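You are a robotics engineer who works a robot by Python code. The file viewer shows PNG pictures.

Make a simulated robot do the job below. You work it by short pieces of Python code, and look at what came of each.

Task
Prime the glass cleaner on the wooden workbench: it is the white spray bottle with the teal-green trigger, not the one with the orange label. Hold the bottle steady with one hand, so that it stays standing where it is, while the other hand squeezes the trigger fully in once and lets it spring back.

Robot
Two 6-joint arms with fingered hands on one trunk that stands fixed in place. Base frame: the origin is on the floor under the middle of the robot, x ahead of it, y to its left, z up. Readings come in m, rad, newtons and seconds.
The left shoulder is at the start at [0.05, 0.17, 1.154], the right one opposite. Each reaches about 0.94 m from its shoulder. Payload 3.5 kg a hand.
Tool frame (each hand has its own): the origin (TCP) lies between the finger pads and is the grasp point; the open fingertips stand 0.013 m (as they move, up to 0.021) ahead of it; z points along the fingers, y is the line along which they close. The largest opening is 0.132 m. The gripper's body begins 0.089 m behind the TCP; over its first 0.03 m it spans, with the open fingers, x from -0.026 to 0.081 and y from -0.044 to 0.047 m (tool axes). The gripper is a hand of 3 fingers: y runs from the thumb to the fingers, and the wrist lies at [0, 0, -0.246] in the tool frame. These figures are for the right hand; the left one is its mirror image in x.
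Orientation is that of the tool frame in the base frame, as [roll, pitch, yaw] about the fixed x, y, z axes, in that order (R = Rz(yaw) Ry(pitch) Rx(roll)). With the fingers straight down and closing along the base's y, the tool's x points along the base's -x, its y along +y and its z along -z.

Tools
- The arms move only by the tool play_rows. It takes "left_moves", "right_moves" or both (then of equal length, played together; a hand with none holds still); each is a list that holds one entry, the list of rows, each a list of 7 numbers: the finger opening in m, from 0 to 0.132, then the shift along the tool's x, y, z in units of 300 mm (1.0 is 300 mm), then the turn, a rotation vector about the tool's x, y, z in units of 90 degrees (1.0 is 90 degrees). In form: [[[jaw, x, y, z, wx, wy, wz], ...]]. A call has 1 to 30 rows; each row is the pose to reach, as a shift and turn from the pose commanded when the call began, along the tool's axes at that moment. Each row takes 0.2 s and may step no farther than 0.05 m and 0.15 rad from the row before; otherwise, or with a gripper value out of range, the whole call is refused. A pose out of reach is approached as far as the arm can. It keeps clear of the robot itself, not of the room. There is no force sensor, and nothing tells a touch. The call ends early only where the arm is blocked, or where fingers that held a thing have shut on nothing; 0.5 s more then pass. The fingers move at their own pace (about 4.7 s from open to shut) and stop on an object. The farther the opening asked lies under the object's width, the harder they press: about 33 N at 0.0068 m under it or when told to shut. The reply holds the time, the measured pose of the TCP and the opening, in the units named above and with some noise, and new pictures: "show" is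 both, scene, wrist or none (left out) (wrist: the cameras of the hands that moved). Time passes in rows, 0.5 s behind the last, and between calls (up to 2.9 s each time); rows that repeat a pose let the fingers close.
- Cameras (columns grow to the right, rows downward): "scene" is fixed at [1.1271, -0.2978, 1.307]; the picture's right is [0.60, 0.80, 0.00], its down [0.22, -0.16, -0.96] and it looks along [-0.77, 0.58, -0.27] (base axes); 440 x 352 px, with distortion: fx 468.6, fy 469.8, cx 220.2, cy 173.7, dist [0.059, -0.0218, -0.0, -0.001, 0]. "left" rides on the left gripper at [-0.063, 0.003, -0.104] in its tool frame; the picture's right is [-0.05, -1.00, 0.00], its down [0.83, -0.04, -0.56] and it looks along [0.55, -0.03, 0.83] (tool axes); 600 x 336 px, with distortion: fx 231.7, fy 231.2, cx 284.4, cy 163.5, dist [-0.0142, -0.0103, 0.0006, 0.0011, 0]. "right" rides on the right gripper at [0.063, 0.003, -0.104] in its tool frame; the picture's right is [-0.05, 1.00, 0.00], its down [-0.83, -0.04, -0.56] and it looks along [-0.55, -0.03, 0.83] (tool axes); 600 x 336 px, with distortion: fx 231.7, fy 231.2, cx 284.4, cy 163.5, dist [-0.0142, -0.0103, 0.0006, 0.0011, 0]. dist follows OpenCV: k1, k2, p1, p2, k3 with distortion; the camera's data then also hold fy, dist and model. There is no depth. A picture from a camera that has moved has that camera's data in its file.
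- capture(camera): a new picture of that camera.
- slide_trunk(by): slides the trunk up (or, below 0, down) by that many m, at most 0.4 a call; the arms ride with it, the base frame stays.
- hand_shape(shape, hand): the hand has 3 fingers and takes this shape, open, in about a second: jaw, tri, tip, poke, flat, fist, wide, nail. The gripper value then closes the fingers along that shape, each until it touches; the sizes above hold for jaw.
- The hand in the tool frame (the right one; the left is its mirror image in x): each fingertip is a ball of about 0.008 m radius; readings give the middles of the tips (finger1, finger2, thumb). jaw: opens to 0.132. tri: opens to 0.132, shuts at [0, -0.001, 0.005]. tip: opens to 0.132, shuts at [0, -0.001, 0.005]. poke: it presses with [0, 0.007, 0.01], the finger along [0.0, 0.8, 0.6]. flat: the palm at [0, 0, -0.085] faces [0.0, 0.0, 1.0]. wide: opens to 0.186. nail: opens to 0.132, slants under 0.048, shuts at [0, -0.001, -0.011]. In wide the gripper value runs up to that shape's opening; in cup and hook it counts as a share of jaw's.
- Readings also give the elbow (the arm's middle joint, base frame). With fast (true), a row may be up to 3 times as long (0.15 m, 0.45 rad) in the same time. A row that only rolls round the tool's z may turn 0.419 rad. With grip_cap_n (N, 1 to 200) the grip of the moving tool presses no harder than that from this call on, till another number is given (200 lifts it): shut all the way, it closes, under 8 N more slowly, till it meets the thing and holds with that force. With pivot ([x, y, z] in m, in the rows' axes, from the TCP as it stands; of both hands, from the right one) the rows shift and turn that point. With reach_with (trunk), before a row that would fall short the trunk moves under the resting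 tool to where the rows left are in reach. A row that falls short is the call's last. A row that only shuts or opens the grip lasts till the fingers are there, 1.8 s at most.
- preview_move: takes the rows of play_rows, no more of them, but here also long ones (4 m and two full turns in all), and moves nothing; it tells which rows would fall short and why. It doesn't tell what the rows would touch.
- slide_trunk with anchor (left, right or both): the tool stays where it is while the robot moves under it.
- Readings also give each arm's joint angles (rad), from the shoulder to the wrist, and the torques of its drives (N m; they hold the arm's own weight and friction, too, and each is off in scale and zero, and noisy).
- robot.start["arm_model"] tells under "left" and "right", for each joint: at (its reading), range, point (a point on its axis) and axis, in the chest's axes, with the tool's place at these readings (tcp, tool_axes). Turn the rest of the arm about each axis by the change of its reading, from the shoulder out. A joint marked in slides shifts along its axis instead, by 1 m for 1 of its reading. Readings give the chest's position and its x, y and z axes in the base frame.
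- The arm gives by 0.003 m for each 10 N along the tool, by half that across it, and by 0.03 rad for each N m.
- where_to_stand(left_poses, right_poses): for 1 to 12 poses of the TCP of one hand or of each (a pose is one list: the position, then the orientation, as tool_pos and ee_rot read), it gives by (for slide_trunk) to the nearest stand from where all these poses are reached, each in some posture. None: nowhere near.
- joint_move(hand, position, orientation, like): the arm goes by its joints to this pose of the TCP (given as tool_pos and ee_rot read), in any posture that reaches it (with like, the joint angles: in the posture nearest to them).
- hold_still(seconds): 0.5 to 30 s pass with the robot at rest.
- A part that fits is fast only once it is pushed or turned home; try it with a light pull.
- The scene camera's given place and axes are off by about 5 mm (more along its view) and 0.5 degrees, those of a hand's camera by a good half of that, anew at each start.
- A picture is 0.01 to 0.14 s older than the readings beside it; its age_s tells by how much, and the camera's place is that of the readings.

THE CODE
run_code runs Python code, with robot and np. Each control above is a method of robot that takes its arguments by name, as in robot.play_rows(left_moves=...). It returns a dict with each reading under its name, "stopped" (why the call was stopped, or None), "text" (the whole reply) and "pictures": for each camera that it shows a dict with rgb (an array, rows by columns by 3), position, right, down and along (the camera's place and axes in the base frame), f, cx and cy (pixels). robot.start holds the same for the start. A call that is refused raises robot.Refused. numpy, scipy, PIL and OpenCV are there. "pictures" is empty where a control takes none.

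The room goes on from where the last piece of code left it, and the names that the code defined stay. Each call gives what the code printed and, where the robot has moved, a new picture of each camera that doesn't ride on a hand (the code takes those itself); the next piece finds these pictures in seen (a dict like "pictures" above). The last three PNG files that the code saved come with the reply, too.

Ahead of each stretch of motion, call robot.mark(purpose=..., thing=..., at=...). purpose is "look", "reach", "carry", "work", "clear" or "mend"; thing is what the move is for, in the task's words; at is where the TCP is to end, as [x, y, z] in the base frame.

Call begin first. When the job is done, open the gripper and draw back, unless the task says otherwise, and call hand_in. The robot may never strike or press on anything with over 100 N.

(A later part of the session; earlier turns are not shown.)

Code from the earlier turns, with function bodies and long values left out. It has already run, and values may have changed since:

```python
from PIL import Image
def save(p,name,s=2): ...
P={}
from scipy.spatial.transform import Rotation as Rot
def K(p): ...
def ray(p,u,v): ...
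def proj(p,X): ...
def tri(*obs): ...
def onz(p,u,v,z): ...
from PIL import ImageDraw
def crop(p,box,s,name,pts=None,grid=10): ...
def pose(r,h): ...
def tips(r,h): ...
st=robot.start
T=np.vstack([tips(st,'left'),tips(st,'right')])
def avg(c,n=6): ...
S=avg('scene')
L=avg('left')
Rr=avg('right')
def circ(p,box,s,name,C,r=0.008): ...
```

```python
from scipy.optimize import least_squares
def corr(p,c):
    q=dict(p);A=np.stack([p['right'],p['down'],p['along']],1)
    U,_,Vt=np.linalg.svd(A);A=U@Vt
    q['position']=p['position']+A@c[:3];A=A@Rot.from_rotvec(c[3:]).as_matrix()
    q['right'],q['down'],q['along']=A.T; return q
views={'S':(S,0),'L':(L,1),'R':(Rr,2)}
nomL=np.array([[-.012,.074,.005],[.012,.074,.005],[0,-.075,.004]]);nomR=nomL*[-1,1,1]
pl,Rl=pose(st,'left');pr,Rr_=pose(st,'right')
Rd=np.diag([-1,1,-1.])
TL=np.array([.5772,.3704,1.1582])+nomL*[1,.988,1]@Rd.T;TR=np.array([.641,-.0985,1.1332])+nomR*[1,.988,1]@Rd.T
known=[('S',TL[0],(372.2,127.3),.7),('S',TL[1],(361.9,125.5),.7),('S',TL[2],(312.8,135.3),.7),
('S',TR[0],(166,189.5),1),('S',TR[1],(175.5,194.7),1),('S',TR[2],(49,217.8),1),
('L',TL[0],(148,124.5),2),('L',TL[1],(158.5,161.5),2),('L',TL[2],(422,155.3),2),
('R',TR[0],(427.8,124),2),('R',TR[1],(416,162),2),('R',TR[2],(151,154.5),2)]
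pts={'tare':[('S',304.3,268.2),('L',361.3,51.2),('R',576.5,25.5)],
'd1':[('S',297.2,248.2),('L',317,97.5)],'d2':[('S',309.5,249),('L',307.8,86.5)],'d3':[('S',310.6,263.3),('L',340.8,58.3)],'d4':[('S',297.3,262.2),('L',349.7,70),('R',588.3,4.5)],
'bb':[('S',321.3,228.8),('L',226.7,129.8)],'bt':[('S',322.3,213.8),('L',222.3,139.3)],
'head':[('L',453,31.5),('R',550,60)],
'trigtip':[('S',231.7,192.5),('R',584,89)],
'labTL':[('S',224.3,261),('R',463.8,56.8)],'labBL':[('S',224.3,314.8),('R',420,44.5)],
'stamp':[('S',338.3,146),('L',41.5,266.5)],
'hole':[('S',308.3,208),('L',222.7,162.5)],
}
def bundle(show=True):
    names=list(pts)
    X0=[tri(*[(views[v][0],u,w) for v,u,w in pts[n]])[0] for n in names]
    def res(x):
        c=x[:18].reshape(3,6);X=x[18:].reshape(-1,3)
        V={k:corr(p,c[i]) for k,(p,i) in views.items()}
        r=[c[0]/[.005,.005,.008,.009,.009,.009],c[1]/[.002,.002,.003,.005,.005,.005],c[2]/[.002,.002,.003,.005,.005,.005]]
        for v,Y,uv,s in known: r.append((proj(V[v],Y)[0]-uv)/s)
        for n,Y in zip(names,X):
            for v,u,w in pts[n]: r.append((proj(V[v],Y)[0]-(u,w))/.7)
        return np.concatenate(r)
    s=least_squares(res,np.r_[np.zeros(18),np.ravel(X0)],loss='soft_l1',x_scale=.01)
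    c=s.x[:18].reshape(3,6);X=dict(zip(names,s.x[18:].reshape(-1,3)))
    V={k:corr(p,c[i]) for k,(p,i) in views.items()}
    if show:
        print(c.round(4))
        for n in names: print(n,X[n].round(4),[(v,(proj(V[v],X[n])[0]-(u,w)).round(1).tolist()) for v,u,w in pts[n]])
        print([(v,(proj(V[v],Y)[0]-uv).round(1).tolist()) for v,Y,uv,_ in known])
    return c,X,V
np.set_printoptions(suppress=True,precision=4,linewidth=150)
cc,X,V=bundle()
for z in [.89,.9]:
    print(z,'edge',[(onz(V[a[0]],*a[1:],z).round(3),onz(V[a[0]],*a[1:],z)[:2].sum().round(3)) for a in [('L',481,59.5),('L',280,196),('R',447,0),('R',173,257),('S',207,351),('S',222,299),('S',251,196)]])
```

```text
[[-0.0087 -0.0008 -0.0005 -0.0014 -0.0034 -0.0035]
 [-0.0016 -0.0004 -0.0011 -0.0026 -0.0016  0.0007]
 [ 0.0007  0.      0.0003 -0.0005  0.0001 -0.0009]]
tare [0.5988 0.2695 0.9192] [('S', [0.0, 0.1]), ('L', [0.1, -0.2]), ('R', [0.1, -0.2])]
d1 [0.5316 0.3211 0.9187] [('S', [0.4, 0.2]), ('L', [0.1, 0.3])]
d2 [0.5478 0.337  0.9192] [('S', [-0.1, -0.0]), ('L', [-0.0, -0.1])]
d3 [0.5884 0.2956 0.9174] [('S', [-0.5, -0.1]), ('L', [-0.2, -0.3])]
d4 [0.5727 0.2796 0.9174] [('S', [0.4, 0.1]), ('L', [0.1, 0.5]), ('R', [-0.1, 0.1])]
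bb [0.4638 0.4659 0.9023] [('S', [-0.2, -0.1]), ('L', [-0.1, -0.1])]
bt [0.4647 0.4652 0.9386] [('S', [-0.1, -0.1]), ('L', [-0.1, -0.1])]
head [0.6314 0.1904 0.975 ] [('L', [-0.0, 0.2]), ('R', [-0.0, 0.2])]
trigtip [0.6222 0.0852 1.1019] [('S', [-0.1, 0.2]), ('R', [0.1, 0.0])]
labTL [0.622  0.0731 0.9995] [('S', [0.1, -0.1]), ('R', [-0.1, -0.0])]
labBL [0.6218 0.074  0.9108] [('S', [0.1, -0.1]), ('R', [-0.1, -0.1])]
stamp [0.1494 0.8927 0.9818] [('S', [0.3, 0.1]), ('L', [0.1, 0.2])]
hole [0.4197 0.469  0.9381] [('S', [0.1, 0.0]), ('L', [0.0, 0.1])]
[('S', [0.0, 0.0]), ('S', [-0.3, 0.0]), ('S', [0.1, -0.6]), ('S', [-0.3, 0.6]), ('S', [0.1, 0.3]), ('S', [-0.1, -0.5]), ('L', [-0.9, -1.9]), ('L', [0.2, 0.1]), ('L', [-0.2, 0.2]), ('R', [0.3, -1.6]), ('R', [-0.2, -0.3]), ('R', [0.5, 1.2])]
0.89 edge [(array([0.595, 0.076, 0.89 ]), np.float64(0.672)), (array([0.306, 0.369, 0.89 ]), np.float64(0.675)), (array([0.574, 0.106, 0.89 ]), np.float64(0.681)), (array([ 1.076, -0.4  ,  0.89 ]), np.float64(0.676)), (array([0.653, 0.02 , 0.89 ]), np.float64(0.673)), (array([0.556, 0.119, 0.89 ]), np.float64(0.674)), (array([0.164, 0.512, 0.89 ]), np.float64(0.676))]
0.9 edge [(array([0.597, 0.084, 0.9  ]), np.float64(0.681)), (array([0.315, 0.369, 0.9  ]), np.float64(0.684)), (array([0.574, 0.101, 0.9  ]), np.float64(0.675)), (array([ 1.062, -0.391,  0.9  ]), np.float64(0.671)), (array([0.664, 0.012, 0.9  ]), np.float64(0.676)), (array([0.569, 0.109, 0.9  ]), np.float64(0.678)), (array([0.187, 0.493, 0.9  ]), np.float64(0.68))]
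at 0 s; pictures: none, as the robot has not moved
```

```python
def az(p,u,v):
    o,d=ray(p,u,v); return np.arctan2(d[1],d[0])
def isect(o1,a1,o2,a2):
    d1=np.array([np.cos(a1),np.sin(a1)]);d2=np.array([np.cos(a2),np.sin(a2)])
    t=np.linalg.solve(np.stack([d1,-d2],1),(o2-o1)[:2]);return o1[:2]+t[0]*d1,t
aS=[az(V['S'],251.6,200),az(V['S'],270.4,200)];aR=[az(V['R'],599,106),az(V['R'],583,143.5)]
B,t=isect(V['S']['position'],np.mean(aS),V['R']['position'],np.mean(aR))
print(B,t,np.diff(aS)*t[0],np.diff(aR)*t[1])
dv=X['trigtip'][:2]-B;print(dv,np.degrees(np.arctan2(dv[1],dv[0])))
# label corners at equal height
for z,uv in [(X['labTL'][2],(291,268.5)),(X['labBL'][2],(289,322.7))]:
    q=onz(V['S'],*uv,z);dv=X['labTL']-q;print(q,np.degrees(np.arctan2(dv[1],dv[0])),np.linalg.norm(q[:2]-B),np.linalg.norm(X['labTL'][:2]-B))
print('label top R',[onz(V['R'],*uv,X['labTL'][2])[:2]-B for uv in [(463.8,56.8),(460.3,68),(460,80),(462,92),(466,104),(472,115)]])
print('label top L',[onz(V['L'],*uv,X['labTL'][2])[:2]-B for uv in [(498,0),(498,20),(501,40),(507,57),(514,66)]])
def prof(h,uvs,p,off=0):
    f=np.array([np.cos(h),np.sin(h),0]);n=np.array([-np.sin(h),np.cos(h),0]);c=np.r_[B,0]+n*off
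    out=[]
    for u,v in uvs:
        o,d=ray(p,u,v);Y=o+d*((c-o)@n)/(d@n);out.append([(Y-c)@f,Y[2]])
    return np.array(out)
h=np.radians(-131)
print('trigger front',prof(h,[(232.5,163),(230.5,171),(228.3,179),(228.8,186),(230,192),(232,193)],V['S'],.006))
print('trigger back',prof(h,[(238.5,165),(235,172),(233.7,179),(233.8,190)],V['S'],.006))
print('nozzle',prof(h,[(220.7,148.5),(220.7,158),(229.5,158.5)],V['S'],.007))
print('shroud',prof(h,[(230,149),(230,161),(254,170.3),(271,172),(281,181),(287,179.5),(285,168),(283,158),(278,153)],V['S'],.012))
print('collar',prof(h,[(249.7,177),(249.7,189.5),(272.5,177.5),(272.3,190),(253.7,172),(268.8,173)],V['S']))
print('body',prof(h,[(251.6,200),(250,208),(245.5,218),(237.5,230),(227,247),(223,260),(222.8,280),(223,310),(270.4,200),(271,209),(275,219),(280.5,229),(291.5,249),(295,262),(295,280),(292.5,315)],V['S']))
```

```text
[0.6501 0.1164] [0.6327 0.2241] [-0.0265] [-0.0261]
[-0.0279 -0.0312] -131.82310457739138
[0.6963 0.1351 0.9995] -140.17816229552218 0.04991476851069651 0.05157405074180464
[0.6941 0.1381 0.9108] -137.96445596455132 0.04913438473584056 0.05157405074180464
label top R [array([-0.028 , -0.0432]), array([-0.0177, -0.043 ]), array([-0.0061, -0.0393]), array([ 0.0064, -0.0328]), array([ 0.0196, -0.0237]), array([ 0.0325, -0.0123])]
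label top L [array([0.0125, 0.0568]), array([-0.0039,  0.0483]), array([-0.0212,  0.0357]), array([-0.0366,  0.0201]), array([-0.0448,  0.0069])]
trigger front [[0.0406 1.147 ]
 [0.0433 1.1355]
 [0.0463 1.1239]
 [0.0455 1.1137]
 [0.0438 1.1049]
 [0.0409 1.1035]]
trigger back [[0.0323 1.1443]
 [0.037  1.1342]
 [0.0387 1.1241]
 [0.0384 1.108 ]]
nozzle [[0.057  1.1673]
 [0.0569 1.154 ]
 [0.0448 1.1535]]
shroud [[ 0.0439  1.168 ]
 [ 0.0438  1.1513]
 [ 0.0108  1.1389]
 [-0.0124  1.1371]
 [-0.0264  1.1246]
 [-0.0345  1.127 ]
 [-0.0311  1.1431]
 [-0.0279  1.157 ]
 [-0.021   1.1638]]
collar [[ 0.0166  1.1258]
 [ 0.0163  1.1075]
 [-0.0152  1.1259]
 [-0.0155  1.1076]
 [ 0.0112  1.1332]
 [-0.0098  1.1322]]
body [[ 0.0133  1.092 ]
 [ 0.0153  1.0799]
 [ 0.0215  1.0645]
 [ 0.0327  1.0456]
 [ 0.0478  1.0184]
 [ 0.0536  0.9974]
 [ 0.0538  0.9648]
 [ 0.0533  0.9146]
 [-0.0133  1.0927]
 [-0.0145  1.0793]
 [-0.0207  1.0644]
 [-0.029   1.0494]
 [-0.0459  1.019 ]
 [-0.0518  0.9987]
 [-0.053   0.9698]
 [-0.0517  0.9119]]
at 0 s; pictures: none, as the robot has not moved
```

```python
AM=st['arm_model'];chest=np.array([0,0,1.153])
def fk(hd,q,ch=None):
    m=AM[hd];p=np.array(m['tcp']);R=np.array(m['tool_axes']).T
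    for i in range(6,-1,-1):
        d=q[i]-m['at'][i];a=np.array(m['axis'][i]);o=np.array(m['point'][i])
        if m['slides'][i]: p=p+a*d
        else:
            Q=Rot.from_rotvec(a*d).as_matrix();p=o+Q@(p-o);R=Q@R
    return p+(chest if ch is None else ch),R
def ik(hd,p,R,q0):
    def r(x):
        a,Bm=fk(hd,np.insert(x,2,0));return np.r_[a-p,.2*Rot.from_matrix(Bm@R.T).as_rotvec()]
    return np.insert(least_squares(r,np.delete(q0,2)).x,2,0)
h=np.radians(-139);f=np.array([np.cos(h),np.sin(h),0]);n=np.array([-np.sin(h),np.cos(h),0]);up=np.array([0,0,1.])
def W(a,b,z): return np.r_[B,0]+a*f+b*n+z*up
def ori(yaw,pitch,roll):
    # z heading yaw, pitched down by pitch; roll 0 = tool x down
    R0=np.array([[0,0,1],[0,1,0],[-1,0,0.]])
    return Rot.from_euler('z',yaw,degrees=True).as_matrix()@Rot.from_euler('y',pitch,degrees=True).as_matrix()@R0@Rot.from_euler('z',roll,degrees=True).as_matrix()
print(f,n,ori(0,90,0))
from scipy.spatial.transform import Slerp
def trace(hd,p0,R0,p1,R1,N=10):
    q=np.array(st[hd+'_joint angles']);sl=Slerp([0,1],Rot.from_matrix([R0,R1]))
    print(hd,'angle',np.degrees(Rot.from_matrix(R0.T@R1).magnitude()))
    for t in np.linspace(0,1,41):
        q=ik(hd,p0+(p1-p0)*t,sl(t).as_matrix(),q)
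        if round(t*40)%5==0: print(round(t,2),q)
trace('right',pr,Rr_,W(.08,0,.97),ori(52,0,0))
trace('right',pr,Rr_,W(.08,0,.97),ori(52,0,180))
trace('left',pl,Rl,W(.007,-.07,1.13),ori(-49,0,16))
print(ori(-49,0,16))
```

```text
[-0.7547 -0.6561  0.    ] [ 0.6561 -0.7547  0.    ] [[-1.  0.  0.]
 [ 0.  1.  0.]
 [-0.  0. -1.]]
right angle 101.12657516060963
0.0 [-0.1218  1.9323  0.      0.217   0.0004 -1.9334 -1.4483]
0.12 [-0.1268  1.9219  0.      0.1614  0.0741 -1.734  -1.5135]
0.25 [-0.1262  1.8894  0.      0.1062  0.1602 -1.519  -1.602 ]
0.38 [-0.1205  1.8278  0.      0.0548  0.2715 -1.2872 -1.7277]
0.5 [-0.1114  1.7304  0.      0.0117  0.434  -1.0446 -1.919 ]
0.62 [-0.1015  1.5962  0.     -0.0178  0.7017 -0.8186 -2.2325]
0.75 [-0.0945  1.4357  0.     -0.0285  1.1367 -0.6821 -2.7312]
0.88 [-0.0942  1.2724  0.     -0.0183  1.6295 -0.7182 -3.3025]
1.0 [-0.1034  1.1308  0.      0.0114  1.9596 -0.892  -3.7203]
right angle 143.82043136925802
0.0 [-0.1218  1.9323  0.      0.217   0.0004 -1.9334 -1.4483]
0.12 [-0.0647  1.8871  0.      0.2173  0.2408 -1.9443 -1.213 ]
0.25 [-0.0098  1.8272  0.      0.2052  0.4787 -1.903  -0.9917]
0.38 [ 0.0373  1.7514  0.      0.1819  0.7022 -1.8138 -0.7979]
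0.5 [ 0.0709  1.6584  0.      0.1496  0.9088 -1.6825 -0.6408]
0.62 [ 0.0841  1.5472  0.      0.1116  1.1073 -1.5149 -0.5263]
0.75 [ 0.0679  1.4179  0.      0.0721  1.3186 -1.3174 -0.4629]
0.88 [ 0.0101  1.2747  0.      0.0367  1.5816 -1.101  -0.4686]
1.0 [-0.1033  1.1309  0.      0.0115  1.9594 -0.8921 -0.5785]
left angle 106.7387799287526
0.0 [ 0.3636  1.9886  0.      0.1977  0.0013 -1.9883  1.2083]
0.12 [ 0.3782  2.0064  0.      0.1534  0.1415 -1.8486  1.1321]
0.25 [ 0.4007  2.0054  0.      0.11    0.2935 -1.7057  1.0309]
0.38 [ 0.4278  1.9807  0.      0.0697  0.4627 -1.5633  0.8981]
0.5 [ 0.4543  1.9283  0.      0.0352  0.6543 -1.429   0.7252]
0.62 [ 0.4735  1.8474  0.      0.0093  0.8724 -1.3169  0.5045]
0.75 [ 0.4793  1.743   0.     -0.0049  1.1142 -1.2472  0.2378]
0.88 [ 0.4675  1.627   0.     -0.0053  1.3619 -1.2381 -0.0542]
1.0 [ 0.4368  1.5148  0.      0.0082  1.5869 -1.2924 -0.337 ]
[[ 0.208   0.7255  0.6561]
 [ 0.1808  0.6306 -0.7547]
 [-0.9613  0.2756  0.    ]]
at 0 s; pictures: none, as the robot has not moved
```

```python
def meas(k=8):
    rs=[robot.capture(camera='scene') for i in range(k)]
    out={}
    for hd in ['left','right']:
        ps=[pose(r,hd) for r in rs]
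        out[hd]=(np.mean([p for p,_ in ps],0),Rot.from_matrix([R for _,R in ps]).mean().as_matrix())
    return out,rs[-1]
r=robot.capture(camera='scene');print(r.keys())
try:
    cmd,r=meas()
except Exception as e:
    print(e);cmd={'left':(np.array([.5772,.3704,1.1582]),Rd),'right':(np.array([.641,-.0985,1.1332]),Rd)}
print(cmd)
def rows(hd,path):
    p0,R0=cmd[hd]
    return [[[float(g),*map(float,R0.T@(p-p0)/.3),*map(float,Rot.from_matrix(R0.T@R).as_rotvec()/(np.pi/2))] for g,p,R in path]]
def steps(hd,path):
    ps=[cmd[hd]]+[(p,R) for _,p,R in path]
    return max(np.linalg.norm(a[0]-b[0]) for a,b in zip(ps,ps[1:])),max(Rot.from_matrix(a[1].T@b[1]).magnitude() for a,b in zip(ps,ps[1:]))
def ease(N,a=.2):
    t=(np.arange(N)+.5)/N;v=np.minimum(1,np.minimum(t,1-t)/a);return np.cumsum(v)/v.sum()
def jpath(hd,q0,p1,R1,qg,g0,g1,N):
    qa=ik(hd,*cmd[hd],q0);qb=ik(hd,p1,R1,qg);print(hd,qa,qb)
    return [(g0+(g1-g0)*s,*fk(hd,qa+(qb-qa)*s)) for s in ease(N)]
def handpts(hd,g):
    sx=1 if hd=='right' else -1;o=g/2+.018
    Pp=[[x,y,z] for x in(-.024,.024) for y,z in[(o,.013),(-o,.013),(o,-.03),(-o,-.03),(.046,-.09),(-.046,-.09)]]
    Pp+=[[sx*.085,0,-.1],[0,0,-.246]];return np.array(Pp)
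bot=np.array([W(a*np.cos(t),b*np.sin(t),z) for a,b,z in[(.053,.035,.9),(.053,.035,.93),(.053,.035,.96),(.053,.035,.98),(.053,.035,1.0),(.046,.03,1.02),(.03,.022,1.05),(.015,.015,1.08),(.047,.015,1.11),(.047,.015,1.14),(.057,.015,1.17)] for t in np.linspace(0,6.28,30)])
def clear(hd,path):
    for g,p,R in path:
        Q=p+handpts(hd,g)@R.T
        print(p,R[:,2].round(2),'bottle %.3f'%np.linalg.norm(Q[:,None]-bot[None],axis=2).min(),'zmin %.3f'%Q[:,2].min())
N=26
pathR=jpath('right',st['right_joint angles'],W(.092,0,.972),ori(52,0,180),[-.1,1.13,0,.01,1.96,-.89,-.58],.132,.104,N)
pathL=jpath('left',st['left_joint angles'],W(.007,-.07,1.13),ori(-49,0,16),[.44,1.51,0,.01,1.59,-1.29,-.34],.132,.108,N)
print(steps('right',pathR),steps('left',pathL))
clear('right',pathR);print();clear('left',pathL)
print(robot.preview_move(left_moves=rows('left',pathL),right_moves=rows('right',pathR))['text'])
```

```text
dict_keys(['stopped', 'text', 'taken', 'pictures'])
'left_tool_pos'
{'left': (array([0.5772, 0.3704, 1.1582]), array([[-1.,  0.,  0.],
       [ 0.,  1.,  0.],
       [ 0.,  0., -1.]])), 'right': (array([ 0.641 , -0.0985,  1.1332]), array([[-1.,  0.,  0.],
       [ 0.,  1.,  0.],
       [ 0.,  0., -1.]]))}
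right [-0.1211  1.933   0.      0.2169 -0.0003 -1.9332 -1.4499] [-0.0852  1.1254  0.      0.0018  1.9509 -0.9093 -0.5773]
left [ 0.3638  1.9886  0.      0.1976  0.0003 -1.989   1.2071] [ 0.4368  1.5148  0.      0.0082  1.5869 -1.2924 -0.337 ]
(np.float64(0.028897992735837204), 0.1479098582479142) (np.float64(0.020069895133160924), 0.11705621101407719)
[ 0.6409 -0.0965  1.1306] [-0.    0.01 -1.  ] bottle 0.091 zmin 1.117
[ 0.6405 -0.0905  1.1231] [-0.    0.03 -1.  ] bottle 0.087 zmin 1.107
[ 0.6396 -0.0805  1.1109] [-0.    0.08 -1.  ] bottle 0.080 zmin 1.091
[ 0.6376 -0.0663  1.0949] [-0.    0.14 -0.99] bottle 0.068 zmin 1.070
[ 0.6341 -0.048   1.076 ] [-0.01  0.22 -0.98] bottle 0.056 zmin 1.045
[ 0.6289 -0.0271  1.0568] [-0.01  0.31 -0.95] bottle 0.041 zmin 1.018
[ 0.6229 -0.0067  1.0403] [-0.02  0.4  -0.92] bottle 0.025 zmin 0.995
[0.6163 0.0129 1.0266] [-0.02  0.48 -0.87] bottle 0.008 zmin 0.975
[0.6095 0.0313 1.0155] [-0.02  0.57 -0.82] bottle 0.008 zmin 0.958
[0.6028 0.0482 1.007 ] [-0.01  0.64 -0.77] bottle 0.019 zmin 0.944
[0.5965 0.0635 1.0007] [ 0.    0.71 -0.7 ] bottle 0.018 zmin 0.933
[0.5908 0.0767 0.9964] [ 0.02  0.77 -0.63] bottle 0.012 zmin 0.926
[0.5859 0.0878 0.9938] [ 0.04  0.83 -0.56] bottle 0.007 zmin 0.921
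[0.582  0.0966 0.9925] [ 0.07  0.87 -0.49] bottle 0.003 zmin 0.919
[0.579  0.1028 0.9921] [ 0.11  0.91 -0.41] bottle 0.007 zmin 0.919
[0.5771 0.1065 0.9922] [ 0.15  0.93 -0.34] bottle 0.015 zmin 0.921
[0.5762 0.1075 0.9924] [ 0.2   0.94 -0.27] bottle 0.010 zmin 0.924
[0.5761 0.1059 0.9923] [ 0.26  0.94 -0.2 ] bottle 0.003 zmin 0.928
[0.5767 0.1018 0.9914] [ 0.32  0.94 -0.14] bottle 0.009 zmin 0.933
[0.5777 0.0951 0.9896] [ 0.39  0.92 -0.09] bottle 0.005 zmin 0.937
[0.5789 0.0861 0.9864] [ 0.45  0.89 -0.05] bottle 0.012 zmin 0.942
[0.5799 0.0766 0.9824] [ 0.51  0.86 -0.03] bottle 0.024 zmin 0.945
[0.5804 0.0681 0.9784] [ 0.56  0.83 -0.01] bottle 0.034 zmin 0.947
[0.5806 0.0616 0.975 ] [ 0.59  0.81 -0.  ] bottle 0.042 zmin 0.948
[0.5806 0.0574 0.9728] [ 0.61  0.79 -0.  ] bottle 0.049 zmin 0.948
[0.5806 0.056  0.972 ] [ 0.62  0.79 -0.  ] bottle 0.051 zmin 0.948

[0.5777 0.369  1.1566] [ 0.   -0.01 -1.  ] bottle 0.154 zmin 1.143
[0.5792 0.3649 1.1519] [ 0.01 -0.02 -1.  ] bottle 0.150 zmin 1.137
[0.5817 0.3579 1.1444] [ 0.03 -0.05 -1.  ] bottle 0.144 zmin 1.126
[0.5848 0.3478 1.1345] [ 0.05 -0.1  -0.99] bottle 0.135 zmin 1.113
[0.5885 0.3344 1.1229] [ 0.08 -0.15 -0.98] bottle 0.126 zmin 1.097
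[0.5921 0.3187 1.111 ] [ 0.11 -0.22 -0.97] bottle 0.114 zmin 1.080
[0.5953 0.3028 1.1008] [ 0.15 -0.28 -0.95] bottle 0.105 zmin 1.066
[0.5979 0.2869 1.0923] [ 0.18 -0.35 -0.92] bottle 0.097 zmin 1.055
[0.6    0.2712 1.0856] [ 0.21 -0.41 -0.89] bottle 0.090 zmin 1.046
[0.6017 0.2559 1.0806] [ 0.24 -0.47 -0.85] bottle 0.085 zmin 1.040
[0.6031 0.2412 1.0773] [ 0.27 -0.53 -0.8 ] bottle 0.080 zmin 1.036
[0.6041 0.2273 1.0756] [ 0.3  -0.58 -0.76] bottle 0.077 zmin 1.035
[0.6048 0.2143 1.0754] [ 0.33 -0.63 -0.7 ] bottle 0.073 zmin 1.036
[0.6052 0.2024 1.0766] [ 0.36 -0.68 -0.64] bottle 0.071 zmin 1.039
[0.6053 0.1917 1.0792] [ 0.39 -0.71 -0.58] bottle 0.069 zmin 1.045
[0.6053 0.1824 1.0829] [ 0.42 -0.75 -0.51] bottle 0.056 zmin 1.052
[0.6051 0.1747 1.0876] [ 0.45 -0.77 -0.45] bottle 0.045 zmin 1.060
[0.6046 0.1685 1.0932] [ 0.48 -0.79 -0.38] bottle 0.039 zmin 1.063
[0.604  0.164  1.0994] [ 0.52 -0.8  -0.31] bottle 0.038 zmin 1.066
[0.6032 0.1611 1.1061] [ 0.55 -0.8  -0.23] bottle 0.035 zmin 1.069
[0.6022 0.1601 1.1131] [ 0.58 -0.8  -0.16] bottle 0.037 zmin 1.074
[0.6012 0.1606 1.1193] [ 0.61 -0.79 -0.1 ] bottle 0.040 zmin 1.078
[0.6002 0.1618 1.124 ] [ 0.63 -0.78 -0.06] bottle 0.042 zmin 1.082
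[0.5995 0.1632 1.1274] [ 0.64 -0.76 -0.03] bottle 0.045 zmin 1.085
[0.599  0.1643 1.1293] [ 0.65 -0.76 -0.01] bottle 0.048 zmin 1.087
[0.5989 0.1646 1.13  ] [ 0.66 -0.75  0.  ] bottle 0.049 zmin 1.087
every row is in reach
left fingertips at the last pose, as now bent (base frame): [[0.653, 0.204, 1.163], [0.658, 0.209, 1.14], [0.547, 0.113, 1.11]]
right fingertips at the last pose, as now bent (base frame): [[0.642, 0.014, 0.985], [0.642, 0.014, 0.961], [0.524, 0.105, 0.973]]
at 0 s; pictures: scene
```

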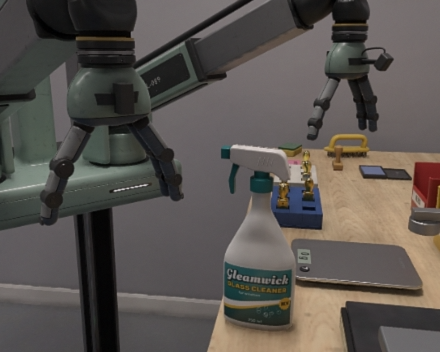

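```python
def lpath(hd,p1,R1,g0,g1,N,bow=(0,0,0),a=.2,start=None):
    p0,R0=cmd[hd] if start is None else start;sl=Slerp([0,1],Rot.from_matrix([R0,R1]))
    return [(g0+(g1-g0)*s,p0+(p1-p0)*s+4*s*(1-s)*np.array(bow),sl(min(s,1)).as_matrix()) for s in ease(N,a)]
def joints(hd,path,q):
    Q=[]
    for g,p,R in path: q=ik(hd,p,R,q);Q.append(q)
    return np.array(Q)
N=22
pathR=lpath('right',W(.09,0,.972),ori(52,0,180),.132,.104,N)
pathL=lpath('left',W(.007,-.062,1.13),ori(-49,0,16),.132,.108,N,bow=(0.008,-.012,-.008))
print(steps('right',pathR),steps('left',pathL))
print(joints('right',pathR,st['right_joint angles'])[:,[3,5]].T);print(joints('left',pathL,st['left_joint angles'])[:,[3,5]].T)
clear('right',pathR);print();clear('left',pathL)
print('hands apart',min(np.linalg.norm((a[1]+handpts('left',a[0])@a[2].T)[:,None]-(b[1]+handpts('right',b[0])@b[2].T)[None],axis=2).min() for a,b in zip(pathL,pathR)))
print(robot.preview_move(left_moves=rows('left',pathL),right_moves=rows('right',pathR))['text'])
```

```text
(np.float64(0.013143953689755235), 0.14239095927625559) (np.float64(0.014603823126129602), 0.10567119000127992)
[[ 0.2172  0.2179  0.2183  0.2174  0.214   0.2081  0.1998  0.1893  0.1767  0.1622  0.1463  0.1291  0.111   0.0925  0.0741  0.0562  0.0394  0.0244
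   0.014   0.0076  0.0043  0.0033]
 [-1.9351 -1.9401 -1.9455 -1.9472 -1.9396 -1.9214 -1.8931 -1.8552 -1.8082 -1.7527 -1.6892 -1.6184 -1.5406 -1.4565 -1.3667 -1.2723 -1.1747 -1.076
  -0.9991 -0.9463 -0.9159 -0.9061]]
[[ 0.1953  0.1885  0.1771  0.1611  0.1411  0.1214  0.1022  0.0837  0.0663  0.0501  0.0355  0.0228  0.0122  0.004  -0.0015 -0.0043 -0.0043 -0.0015
   0.0027  0.0067  0.0095  0.0105]
 [-1.9815 -1.959  -1.9211 -1.8672 -1.7986 -1.729  -1.6591 -1.5893 -1.5205 -1.4538 -1.3905 -1.3326 -1.2822 -1.2415 -1.2129 -1.1981 -1.1983 -1.2133
  -1.2351 -1.2556 -1.2696 -1.2746]]
[ 0.6406 -0.0975  1.1322] [-0.01  0.01 -1.  ] bottle 0.092 zmin 1.118
[ 0.6395 -0.0945  1.129 ] [-0.02  0.04 -1.  ] bottle 0.089 zmin 1.112
[ 0.6376 -0.0895  1.1239] [-0.04  0.1  -0.99] bottle 0.086 zmin 1.102
[ 0.6349 -0.0824  1.1166] [-0.07  0.18 -0.98] bottle 0.080 zmin 1.088
[ 0.6316 -0.0736  1.1074] [-0.09  0.28 -0.96] bottle 0.073 zmin 1.071
[ 0.6283 -0.0648  1.0983] [-0.1   0.38 -0.92] bottle 0.067 zmin 1.055
[ 0.6249 -0.0559  1.0892] [-0.11  0.47 -0.87] bottle 0.063 zmin 1.040
[ 0.6216 -0.0471  1.08  ] [-0.1   0.56 -0.82] bottle 0.061 zmin 1.027
[ 0.6182 -0.0383  1.0709] [-0.07  0.65 -0.76] bottle 0.060 zmin 1.014
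[ 0.6149 -0.0294  1.0617] [-0.04  0.72 -0.69] bottle 0.061 zmin 1.003
[ 0.6116 -0.0206  1.0526] [-0.    0.79 -0.62] bottle 0.063 zmin 0.992
[ 0.6082 -0.0117  1.0435] [ 0.05  0.84 -0.54] bottle 0.066 zmin 0.983
[ 0.6049 -0.0029  1.0343] [ 0.11  0.88 -0.46] bottle 0.070 zmin 0.976
[0.6016 0.0059 1.0252] [ 0.17  0.91 -0.39] bottle 0.068 zmin 0.969
[0.5982 0.0148 1.016 ] [ 0.24  0.92 -0.31] bottle 0.067 zmin 0.963
[0.5949 0.0236 1.0069] [ 0.32  0.92 -0.23] bottle 0.064 zmin 0.959
[0.5915 0.0324 0.9978] [ 0.4   0.9  -0.16] bottle 0.059 zmin 0.955
[0.5882 0.0413 0.9886] [ 0.48  0.87 -0.1 ] bottle 0.056 zmin 0.952
[0.5856 0.0483 0.9813] [ 0.54  0.84 -0.05] bottle 0.052 zmin 0.950
[0.5837 0.0533 0.9762] [ 0.58  0.81 -0.02] bottle 0.050 zmin 0.949
[0.5825 0.0563 0.973 ] [ 0.61  0.79 -0.01] bottle 0.050 zmin 0.948
[0.5821 0.0573 0.972 ] [0.62 0.79 0.  ] bottle 0.050 zmin 0.948

[0.5776 0.3687 1.1578] [ 0.01 -0.   -1.  ] bottle 0.154 zmin 1.144
[0.5787 0.3637 1.1567] [ 0.04 -0.01 -1.  ] bottle 0.149 zmin 1.142
[0.5805 0.3555 1.1548] [ 0.09 -0.03 -1.  ] bottle 0.141 zmin 1.138
[0.5829 0.3441 1.1523] [ 0.16 -0.06 -0.99] bottle 0.131 zmin 1.132
[0.5858 0.3301 1.1494] [ 0.24 -0.09 -0.97] bottle 0.119 zmin 1.126
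[0.5885 0.3164 1.1467] [ 0.32 -0.13 -0.94] bottle 0.109 zmin 1.121
[0.5909 0.303  1.1441] [ 0.4  -0.17 -0.9 ] bottle 0.099 zmin 1.116
[0.5932 0.2899 1.1418] [ 0.47 -0.22 -0.86] bottle 0.090 zmin 1.113
[0.5952 0.2771 1.1397] [ 0.53 -0.26 -0.81] bottle 0.082 zmin 1.110
[0.597  0.2647 1.1378] [ 0.58 -0.31 -0.75] bottle 0.076 zmin 1.108
[0.5987 0.2525 1.1361] [ 0.63 -0.36 -0.69] bottle 0.070 zmin 1.107
[0.6001 0.2406 1.1346] [ 0.67 -0.41 -0.62] bottle 0.065 zmin 1.106
[0.6013 0.2291 1.1333] [ 0.7  -0.46 -0.55] bottle 0.061 zmin 1.106
[0.6023 0.2179 1.1322] [ 0.72 -0.51 -0.47] bottle 0.058 zmin 1.102
[0.6031 0.2069 1.1314] [ 0.73 -0.56 -0.39] bottle 0.056 zmin 1.099
[0.6037 0.1963 1.1307] [ 0.73 -0.6  -0.31] bottle 0.055 zmin 1.096
[0.6041 0.186  1.1302] [ 0.73 -0.65 -0.23] bottle 0.055 zmin 1.093
[0.6043 0.176  1.1299] [ 0.71 -0.69 -0.15] bottle 0.056 zmin 1.091
[0.6043 0.1682 1.1299] [ 0.69 -0.72 -0.08] bottle 0.051 zmin 1.089
[0.6042 0.1628 1.1299] [ 0.67 -0.74 -0.04] bottle 0.046 zmin 1.088
[0.6041 0.1596 1.13  ] [ 0.66 -0.75 -0.01] bottle 0.042 zmin 1.087
[0.6041 0.1586 1.13  ] [ 0.66 -0.75  0.  ] bottle 0.041 zmin 1.087
hands apart 0.09576081290154938
left hand would fall short: row 15, 16, 17, 18 (row 15: joint 3 at its end (1 is at the shoulder); short by 0.007 m and 0.052 rad; another posture of the arm reaches the last pose; with reach_with the robot looks for a place from which the rows are in reach)
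left fingertips at the last pose, as now bent (base frame): [[0.658, 0.198, 1.163], [0.663, 0.203, 1.14], [0.552, 0.107, 1.11]]
right fingertips at the last pose, as now bent (base frame): [[0.644, 0.015, 0.985], [0.644, 0.015, 0.961], [0.526, 0.106, 0.973]]
at 0 s; pictures: scene
```

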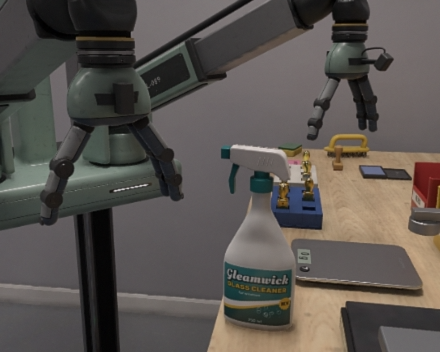

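```python
pathR=lpath('right',W(.085,0,.972),ori(52,0,180),.132,.102,N)
pathL=lpath('left',W(.007,-.062,1.13),ori(-49,0,16),.132,.108,N,bow=(0.026,-.006,0))
pv=robot.preview_move(left_moves=rows('left',pathL),right_moves=rows('right',pathR))['text'];print(pv)
dmin=min(np.linalg.norm((p+handpts('left',g)@R.T)[:,None]-bot[None],axis=2).min() for g,p,R in pathL);print(dmin)
def play(left=None,right=None,**kw):
    global last
    a={}
    if left: a['left_moves']=rows('left',left)
    if right: a['right_moves']=rows('right',right)
    last=robot.play_rows(**a,**kw)
    for hd,pa in [('left',left),('right',right)]:
        if pa:
            cmd[hd]=(pa[-1][1],pa[-1][2])
    print(last['text'])
    for hd in cmd:
        p,R=pose(last,hd);print(hd,'err',p-cmd[hd][0],Rot.from_matrix(R@cmd[hd][1].T).as_rotvec())
    return last
if pv.startswith('every row') and dmin>.03:
    robot.mark(purpose='reach',thing='glass cleaner bottle (right hand) and its trigger (left hand)',at=[float(x) for x in pathR[-1][1]])
    r1=play(pathL,pathR)
    S1=corr(avg('scene',3),cc[0]);L1raw=avg('left');R1raw=avg('right');L1=corr(L1raw,cc[1]);R1=corr(R1raw,cc[2])
    save(L1,'a.png');save(R1,'b.png');save(S1,'c.png',3)
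```

```text
every row is in reach
left fingertips at the last pose, as now bent (base frame): [[0.658, 0.198, 1.163], [0.663, 0.203, 1.14], [0.552, 0.107, 1.11]]
right fingertips at the last pose, as now bent (base frame): [[0.647, 0.018, 0.985], [0.647, 0.018, 0.961], [0.529, 0.109, 0.973]]
0.04130980962806775
clock: 6.0
left_tool_pos: [0.6043, 0.1579, 1.1318]
left_ee_rot: [1.565, 1.296, 0.708]
left_grip_width: 0.1083
left_shape: jaw
left_fingertips: [[-0.0112, 0.0624, 0.0048], [0.0125, 0.0629, 0.0051], [-0.0004, -0.0632, 0.0036]]
left_joint angles: [0.417, 1.517, 0.0, 0.01, 1.588, -1.276, -0.333]
left_joint torques: [1.1, 9.7, -0.82, -1.33, 0.77, -0.11, 0.26]
left_elbow: [0.3496, 0.302, 1.1374]
right_tool_pos: [0.5866, 0.0604, 0.9733]
right_ee_rot: [2.308, -1.569, 1.742]
right_grip_width: 0.1019
right_shape: jaw
right_fingertips: [[0.0122, 0.059, 0.0043], [-0.0126, 0.0591, 0.0049], [-0.0001, -0.0605, 0.004]]
right_joint angles: [-0.093, 1.136, 0.0, 0.007, 1.946, -0.899, -0.569]
right_joint torques: [1.31, 7.63, 0.78, -10.37, 0.65, -0.51, 0.34]
right_elbow: [0.3455, -0.1432, 1.0159]
left joints allow a turn about the tool's z of: [2.618, -3.316]
right joints allow a turn about the tool's z of: [3.491, -2.443]
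trunk travel left (down, up): [-0.639, 0.071]
chest position: [0.0, 0.001, 1.1523]
chest axes: [[1.0, 0.0, 0.0], [0.0, 1.0, -0.0002], [0.0, 0.0002, 1.0]]
left err [ 0.0002 -0.0007  0.0018] [-0.0041  0.0023 -0.002 ]
right err [ 0.0007 -0.0002  0.0013] [-0.0018 -0.0003  0.0008]
at 6 s; pictures: scene, a.png, b.png, c.png
```

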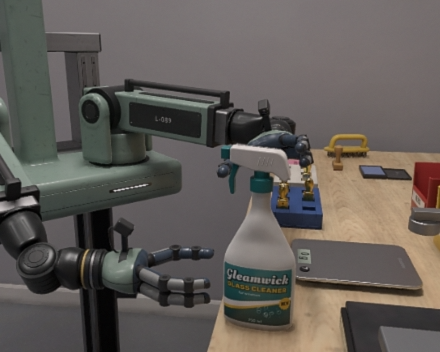

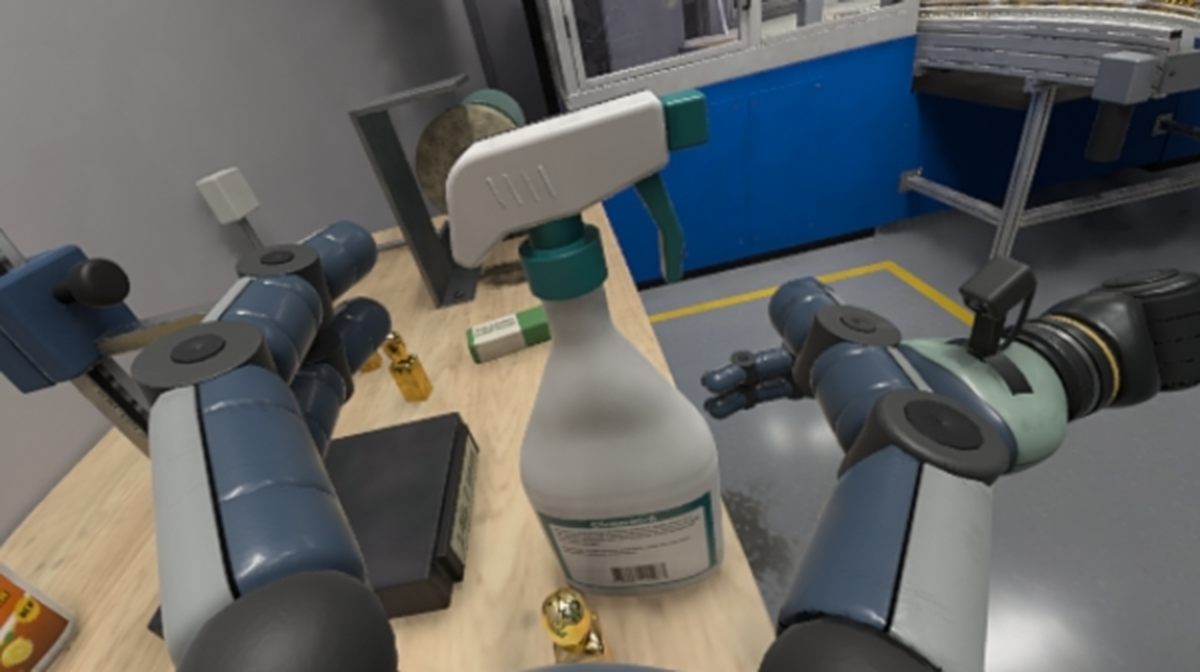

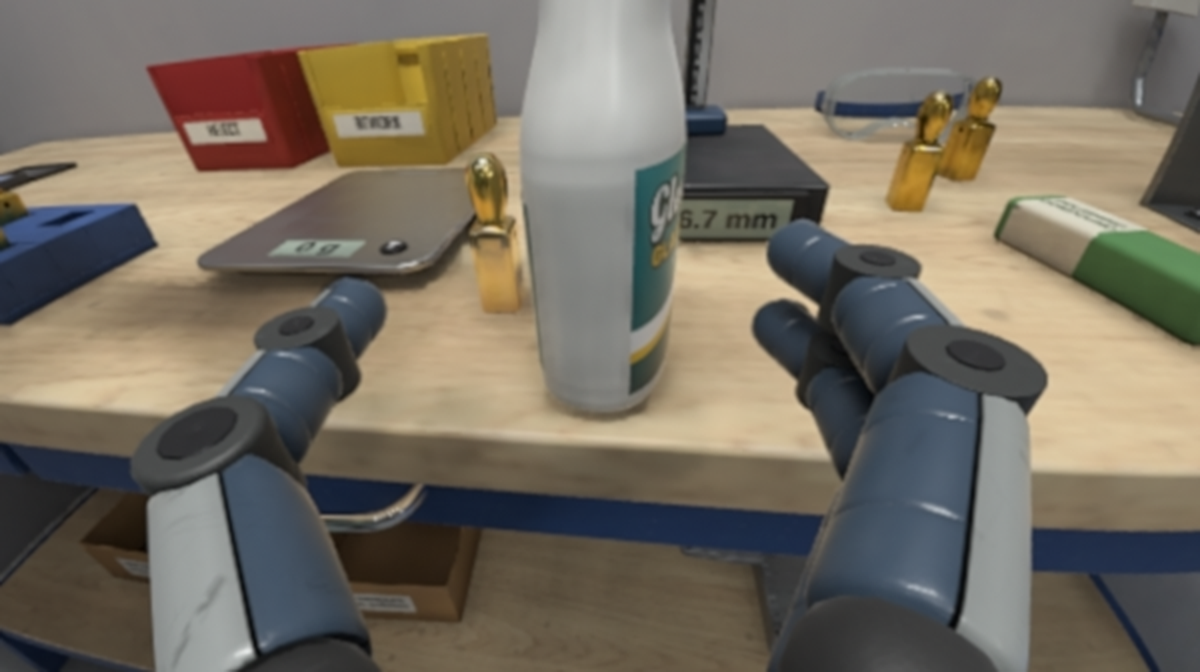

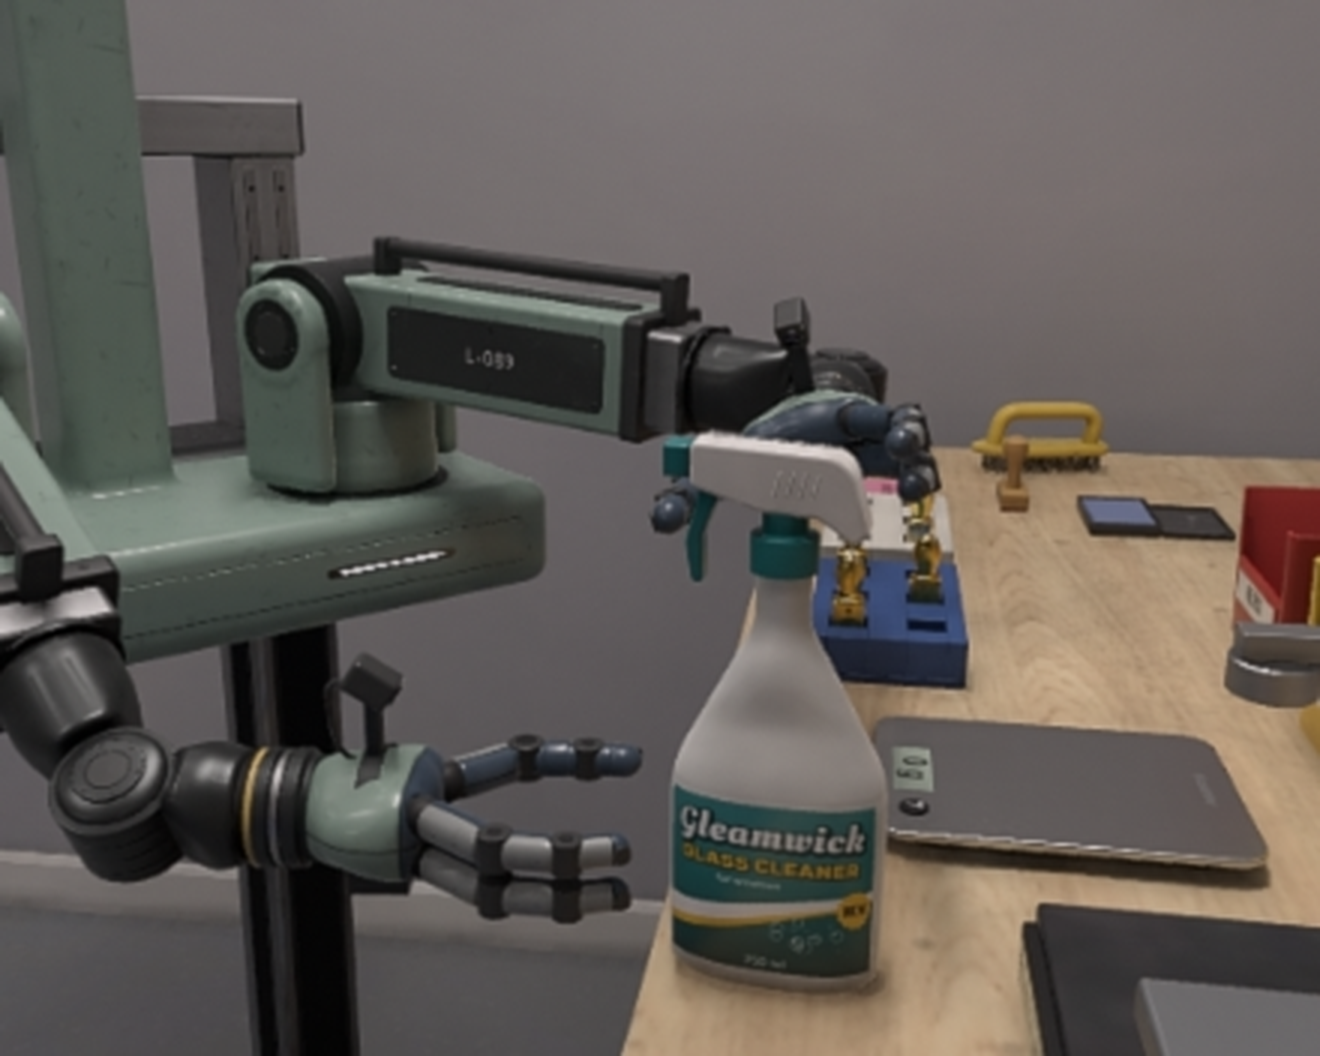

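```python
mod=[W(a,-.006,z) for a,z in [(.0406,1.147),(.0433,1.1355),(.0463,1.1239),(.0455,1.1137),(.0438,1.1049),(.0384,1.108)]]+[W(a,-.007,z) for a,z in[(.057,1.1673),(.057,1.154),(.0448,1.1535)]]+[W(a,-.012,z) for a,z in[(.0439,1.168),(.0438,1.1513),(.0108,1.1389),(-.0124,1.1371),(-.0264,1.1246),(-.0345,1.127),(-.0311,1.1431),(-.0279,1.157),(-.021,1.1638)]]+[W(.016*np.cos(t),.016*np.sin(t),z) for t in np.linspace(3.14,6.28,7) for z in (1.1075,1.126)]
crop(L1,(210,30,370,170),8,'a.png',mod)
body=[W(.052*np.cos(t),.031*np.sin(t),z) for t in np.linspace(0,6.283,25) for z in (.896,.9995)]+[X['labTL'],X['labBL'],X['head'],X['tare']]
crop(R1,(180,0,400,220),5,'b.png',body)
crop(L1,(230,140,400,336),6,'c.png',body)
```

```text
at 6 s; pictures: a.png, b.png, c.png
```

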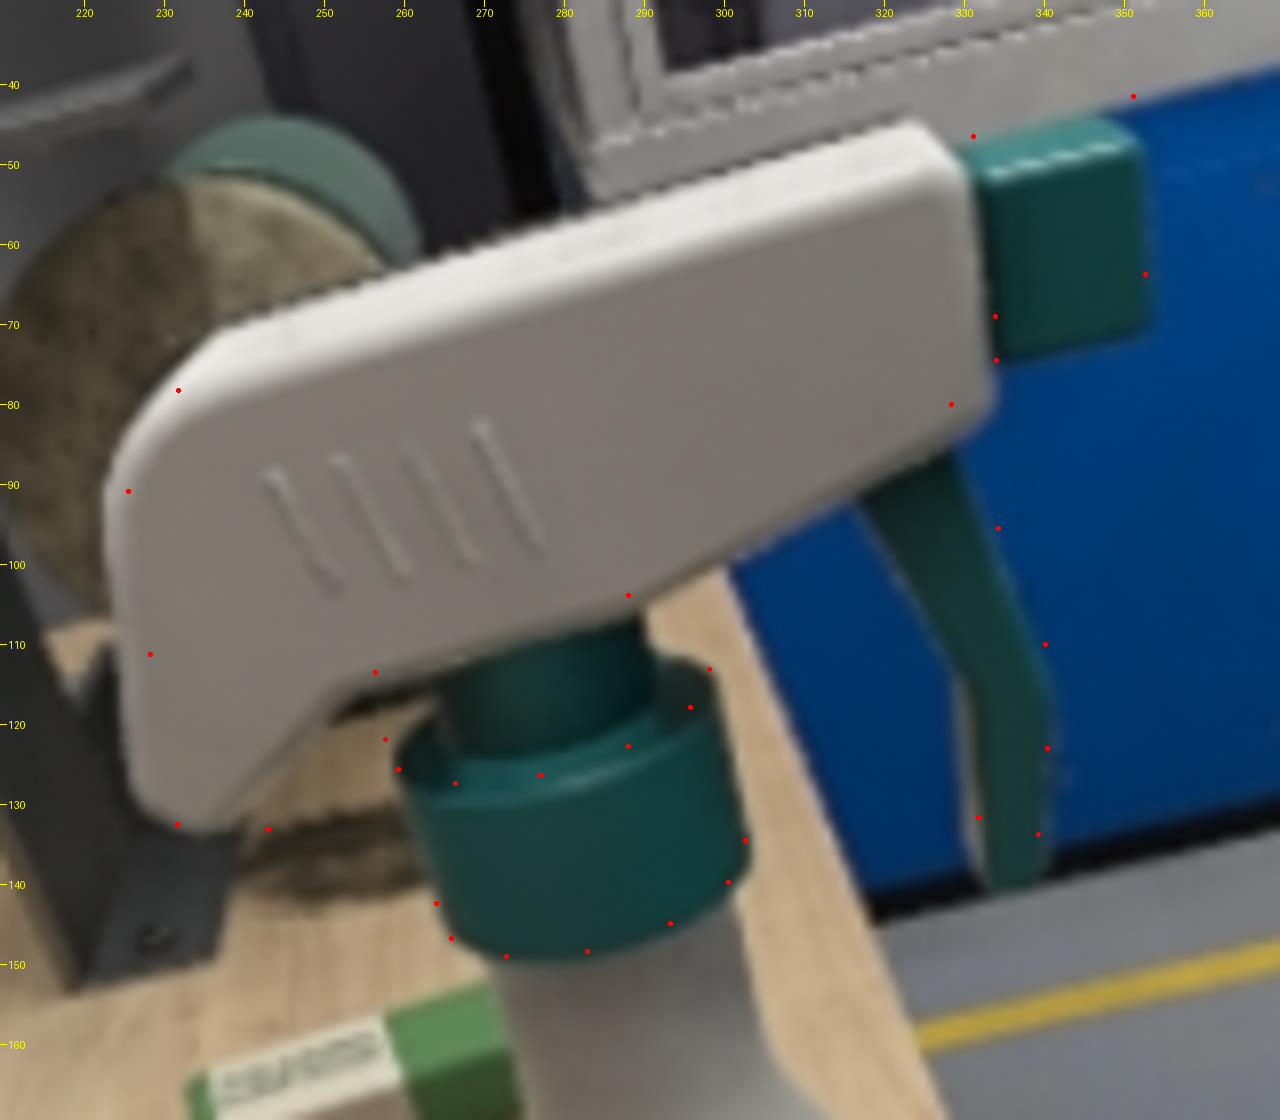

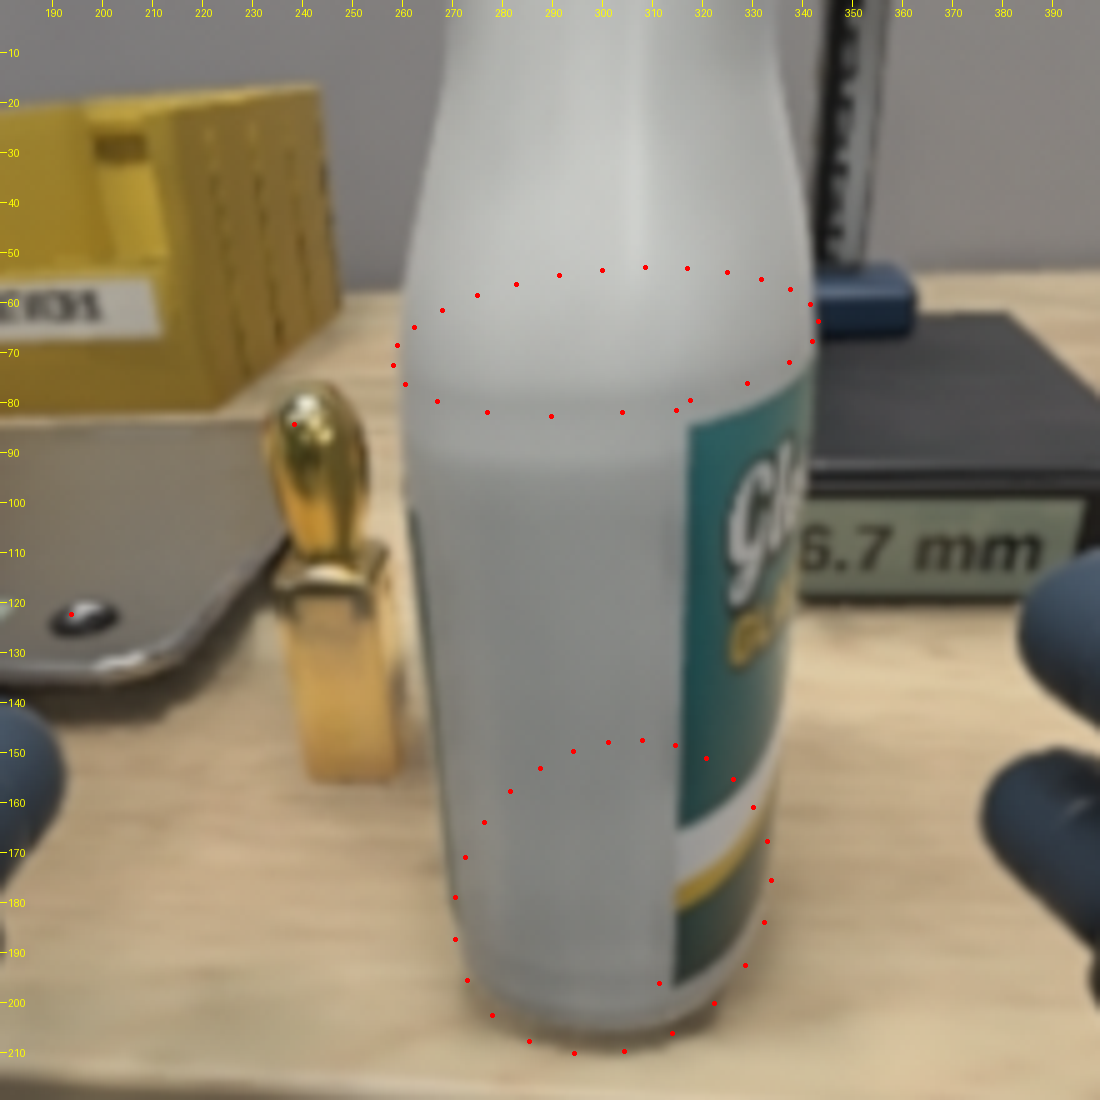

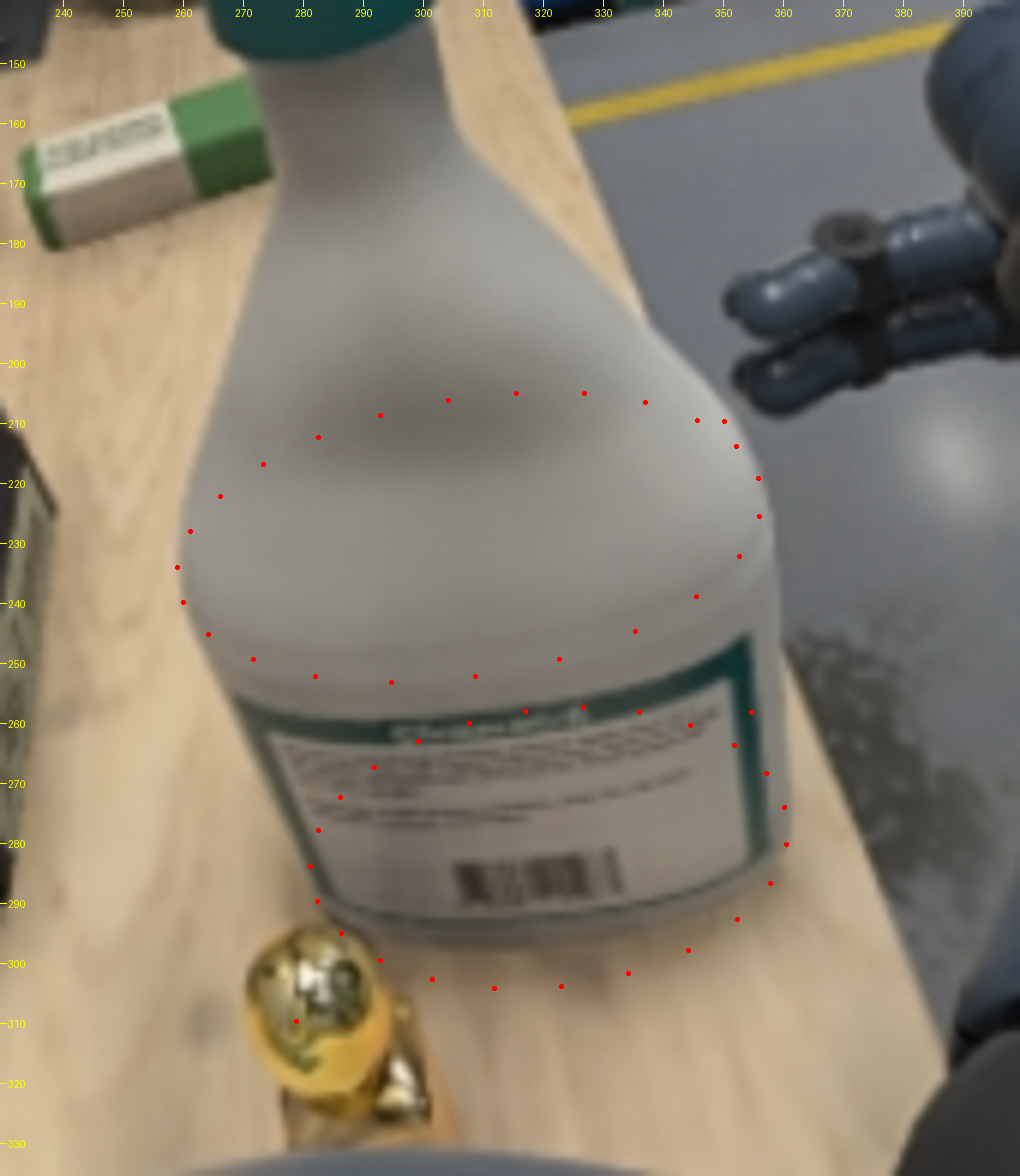

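```python
T1=np.vstack([tips(r1,'left'),tips(r1,'right')])
circ(S1,(195,125,325,205),9,'a.png',T1[:3])
circ(S1,(150,230,240,320),9,'b.png',T1[3:])
print(proj(S1,T1),proj(L1,T1[:5]),proj(R1,T1[3:]))
circ(L1,(140,90,440,220),4,'c.png',T1[:5])
```

```text
[[301.0444 146.8678]
 [305.0111 162.1892]
 [222.668  171.0831]
 [204.083  282.5173]
 [204.5811 298.618 ]
 [208.2601 253.3278]] [[165.6296 121.1104]
 [174.595  159.3686]
 [400.8322 150.9001]
 [358.5103 190.2751]
 [358.9957 204.3462]] [[396.8419 120.1062]
 [387.1951 160.1934]
 [172.919  151.6759]]
at 6 s; pictures: a.png, b.png, c.png
```

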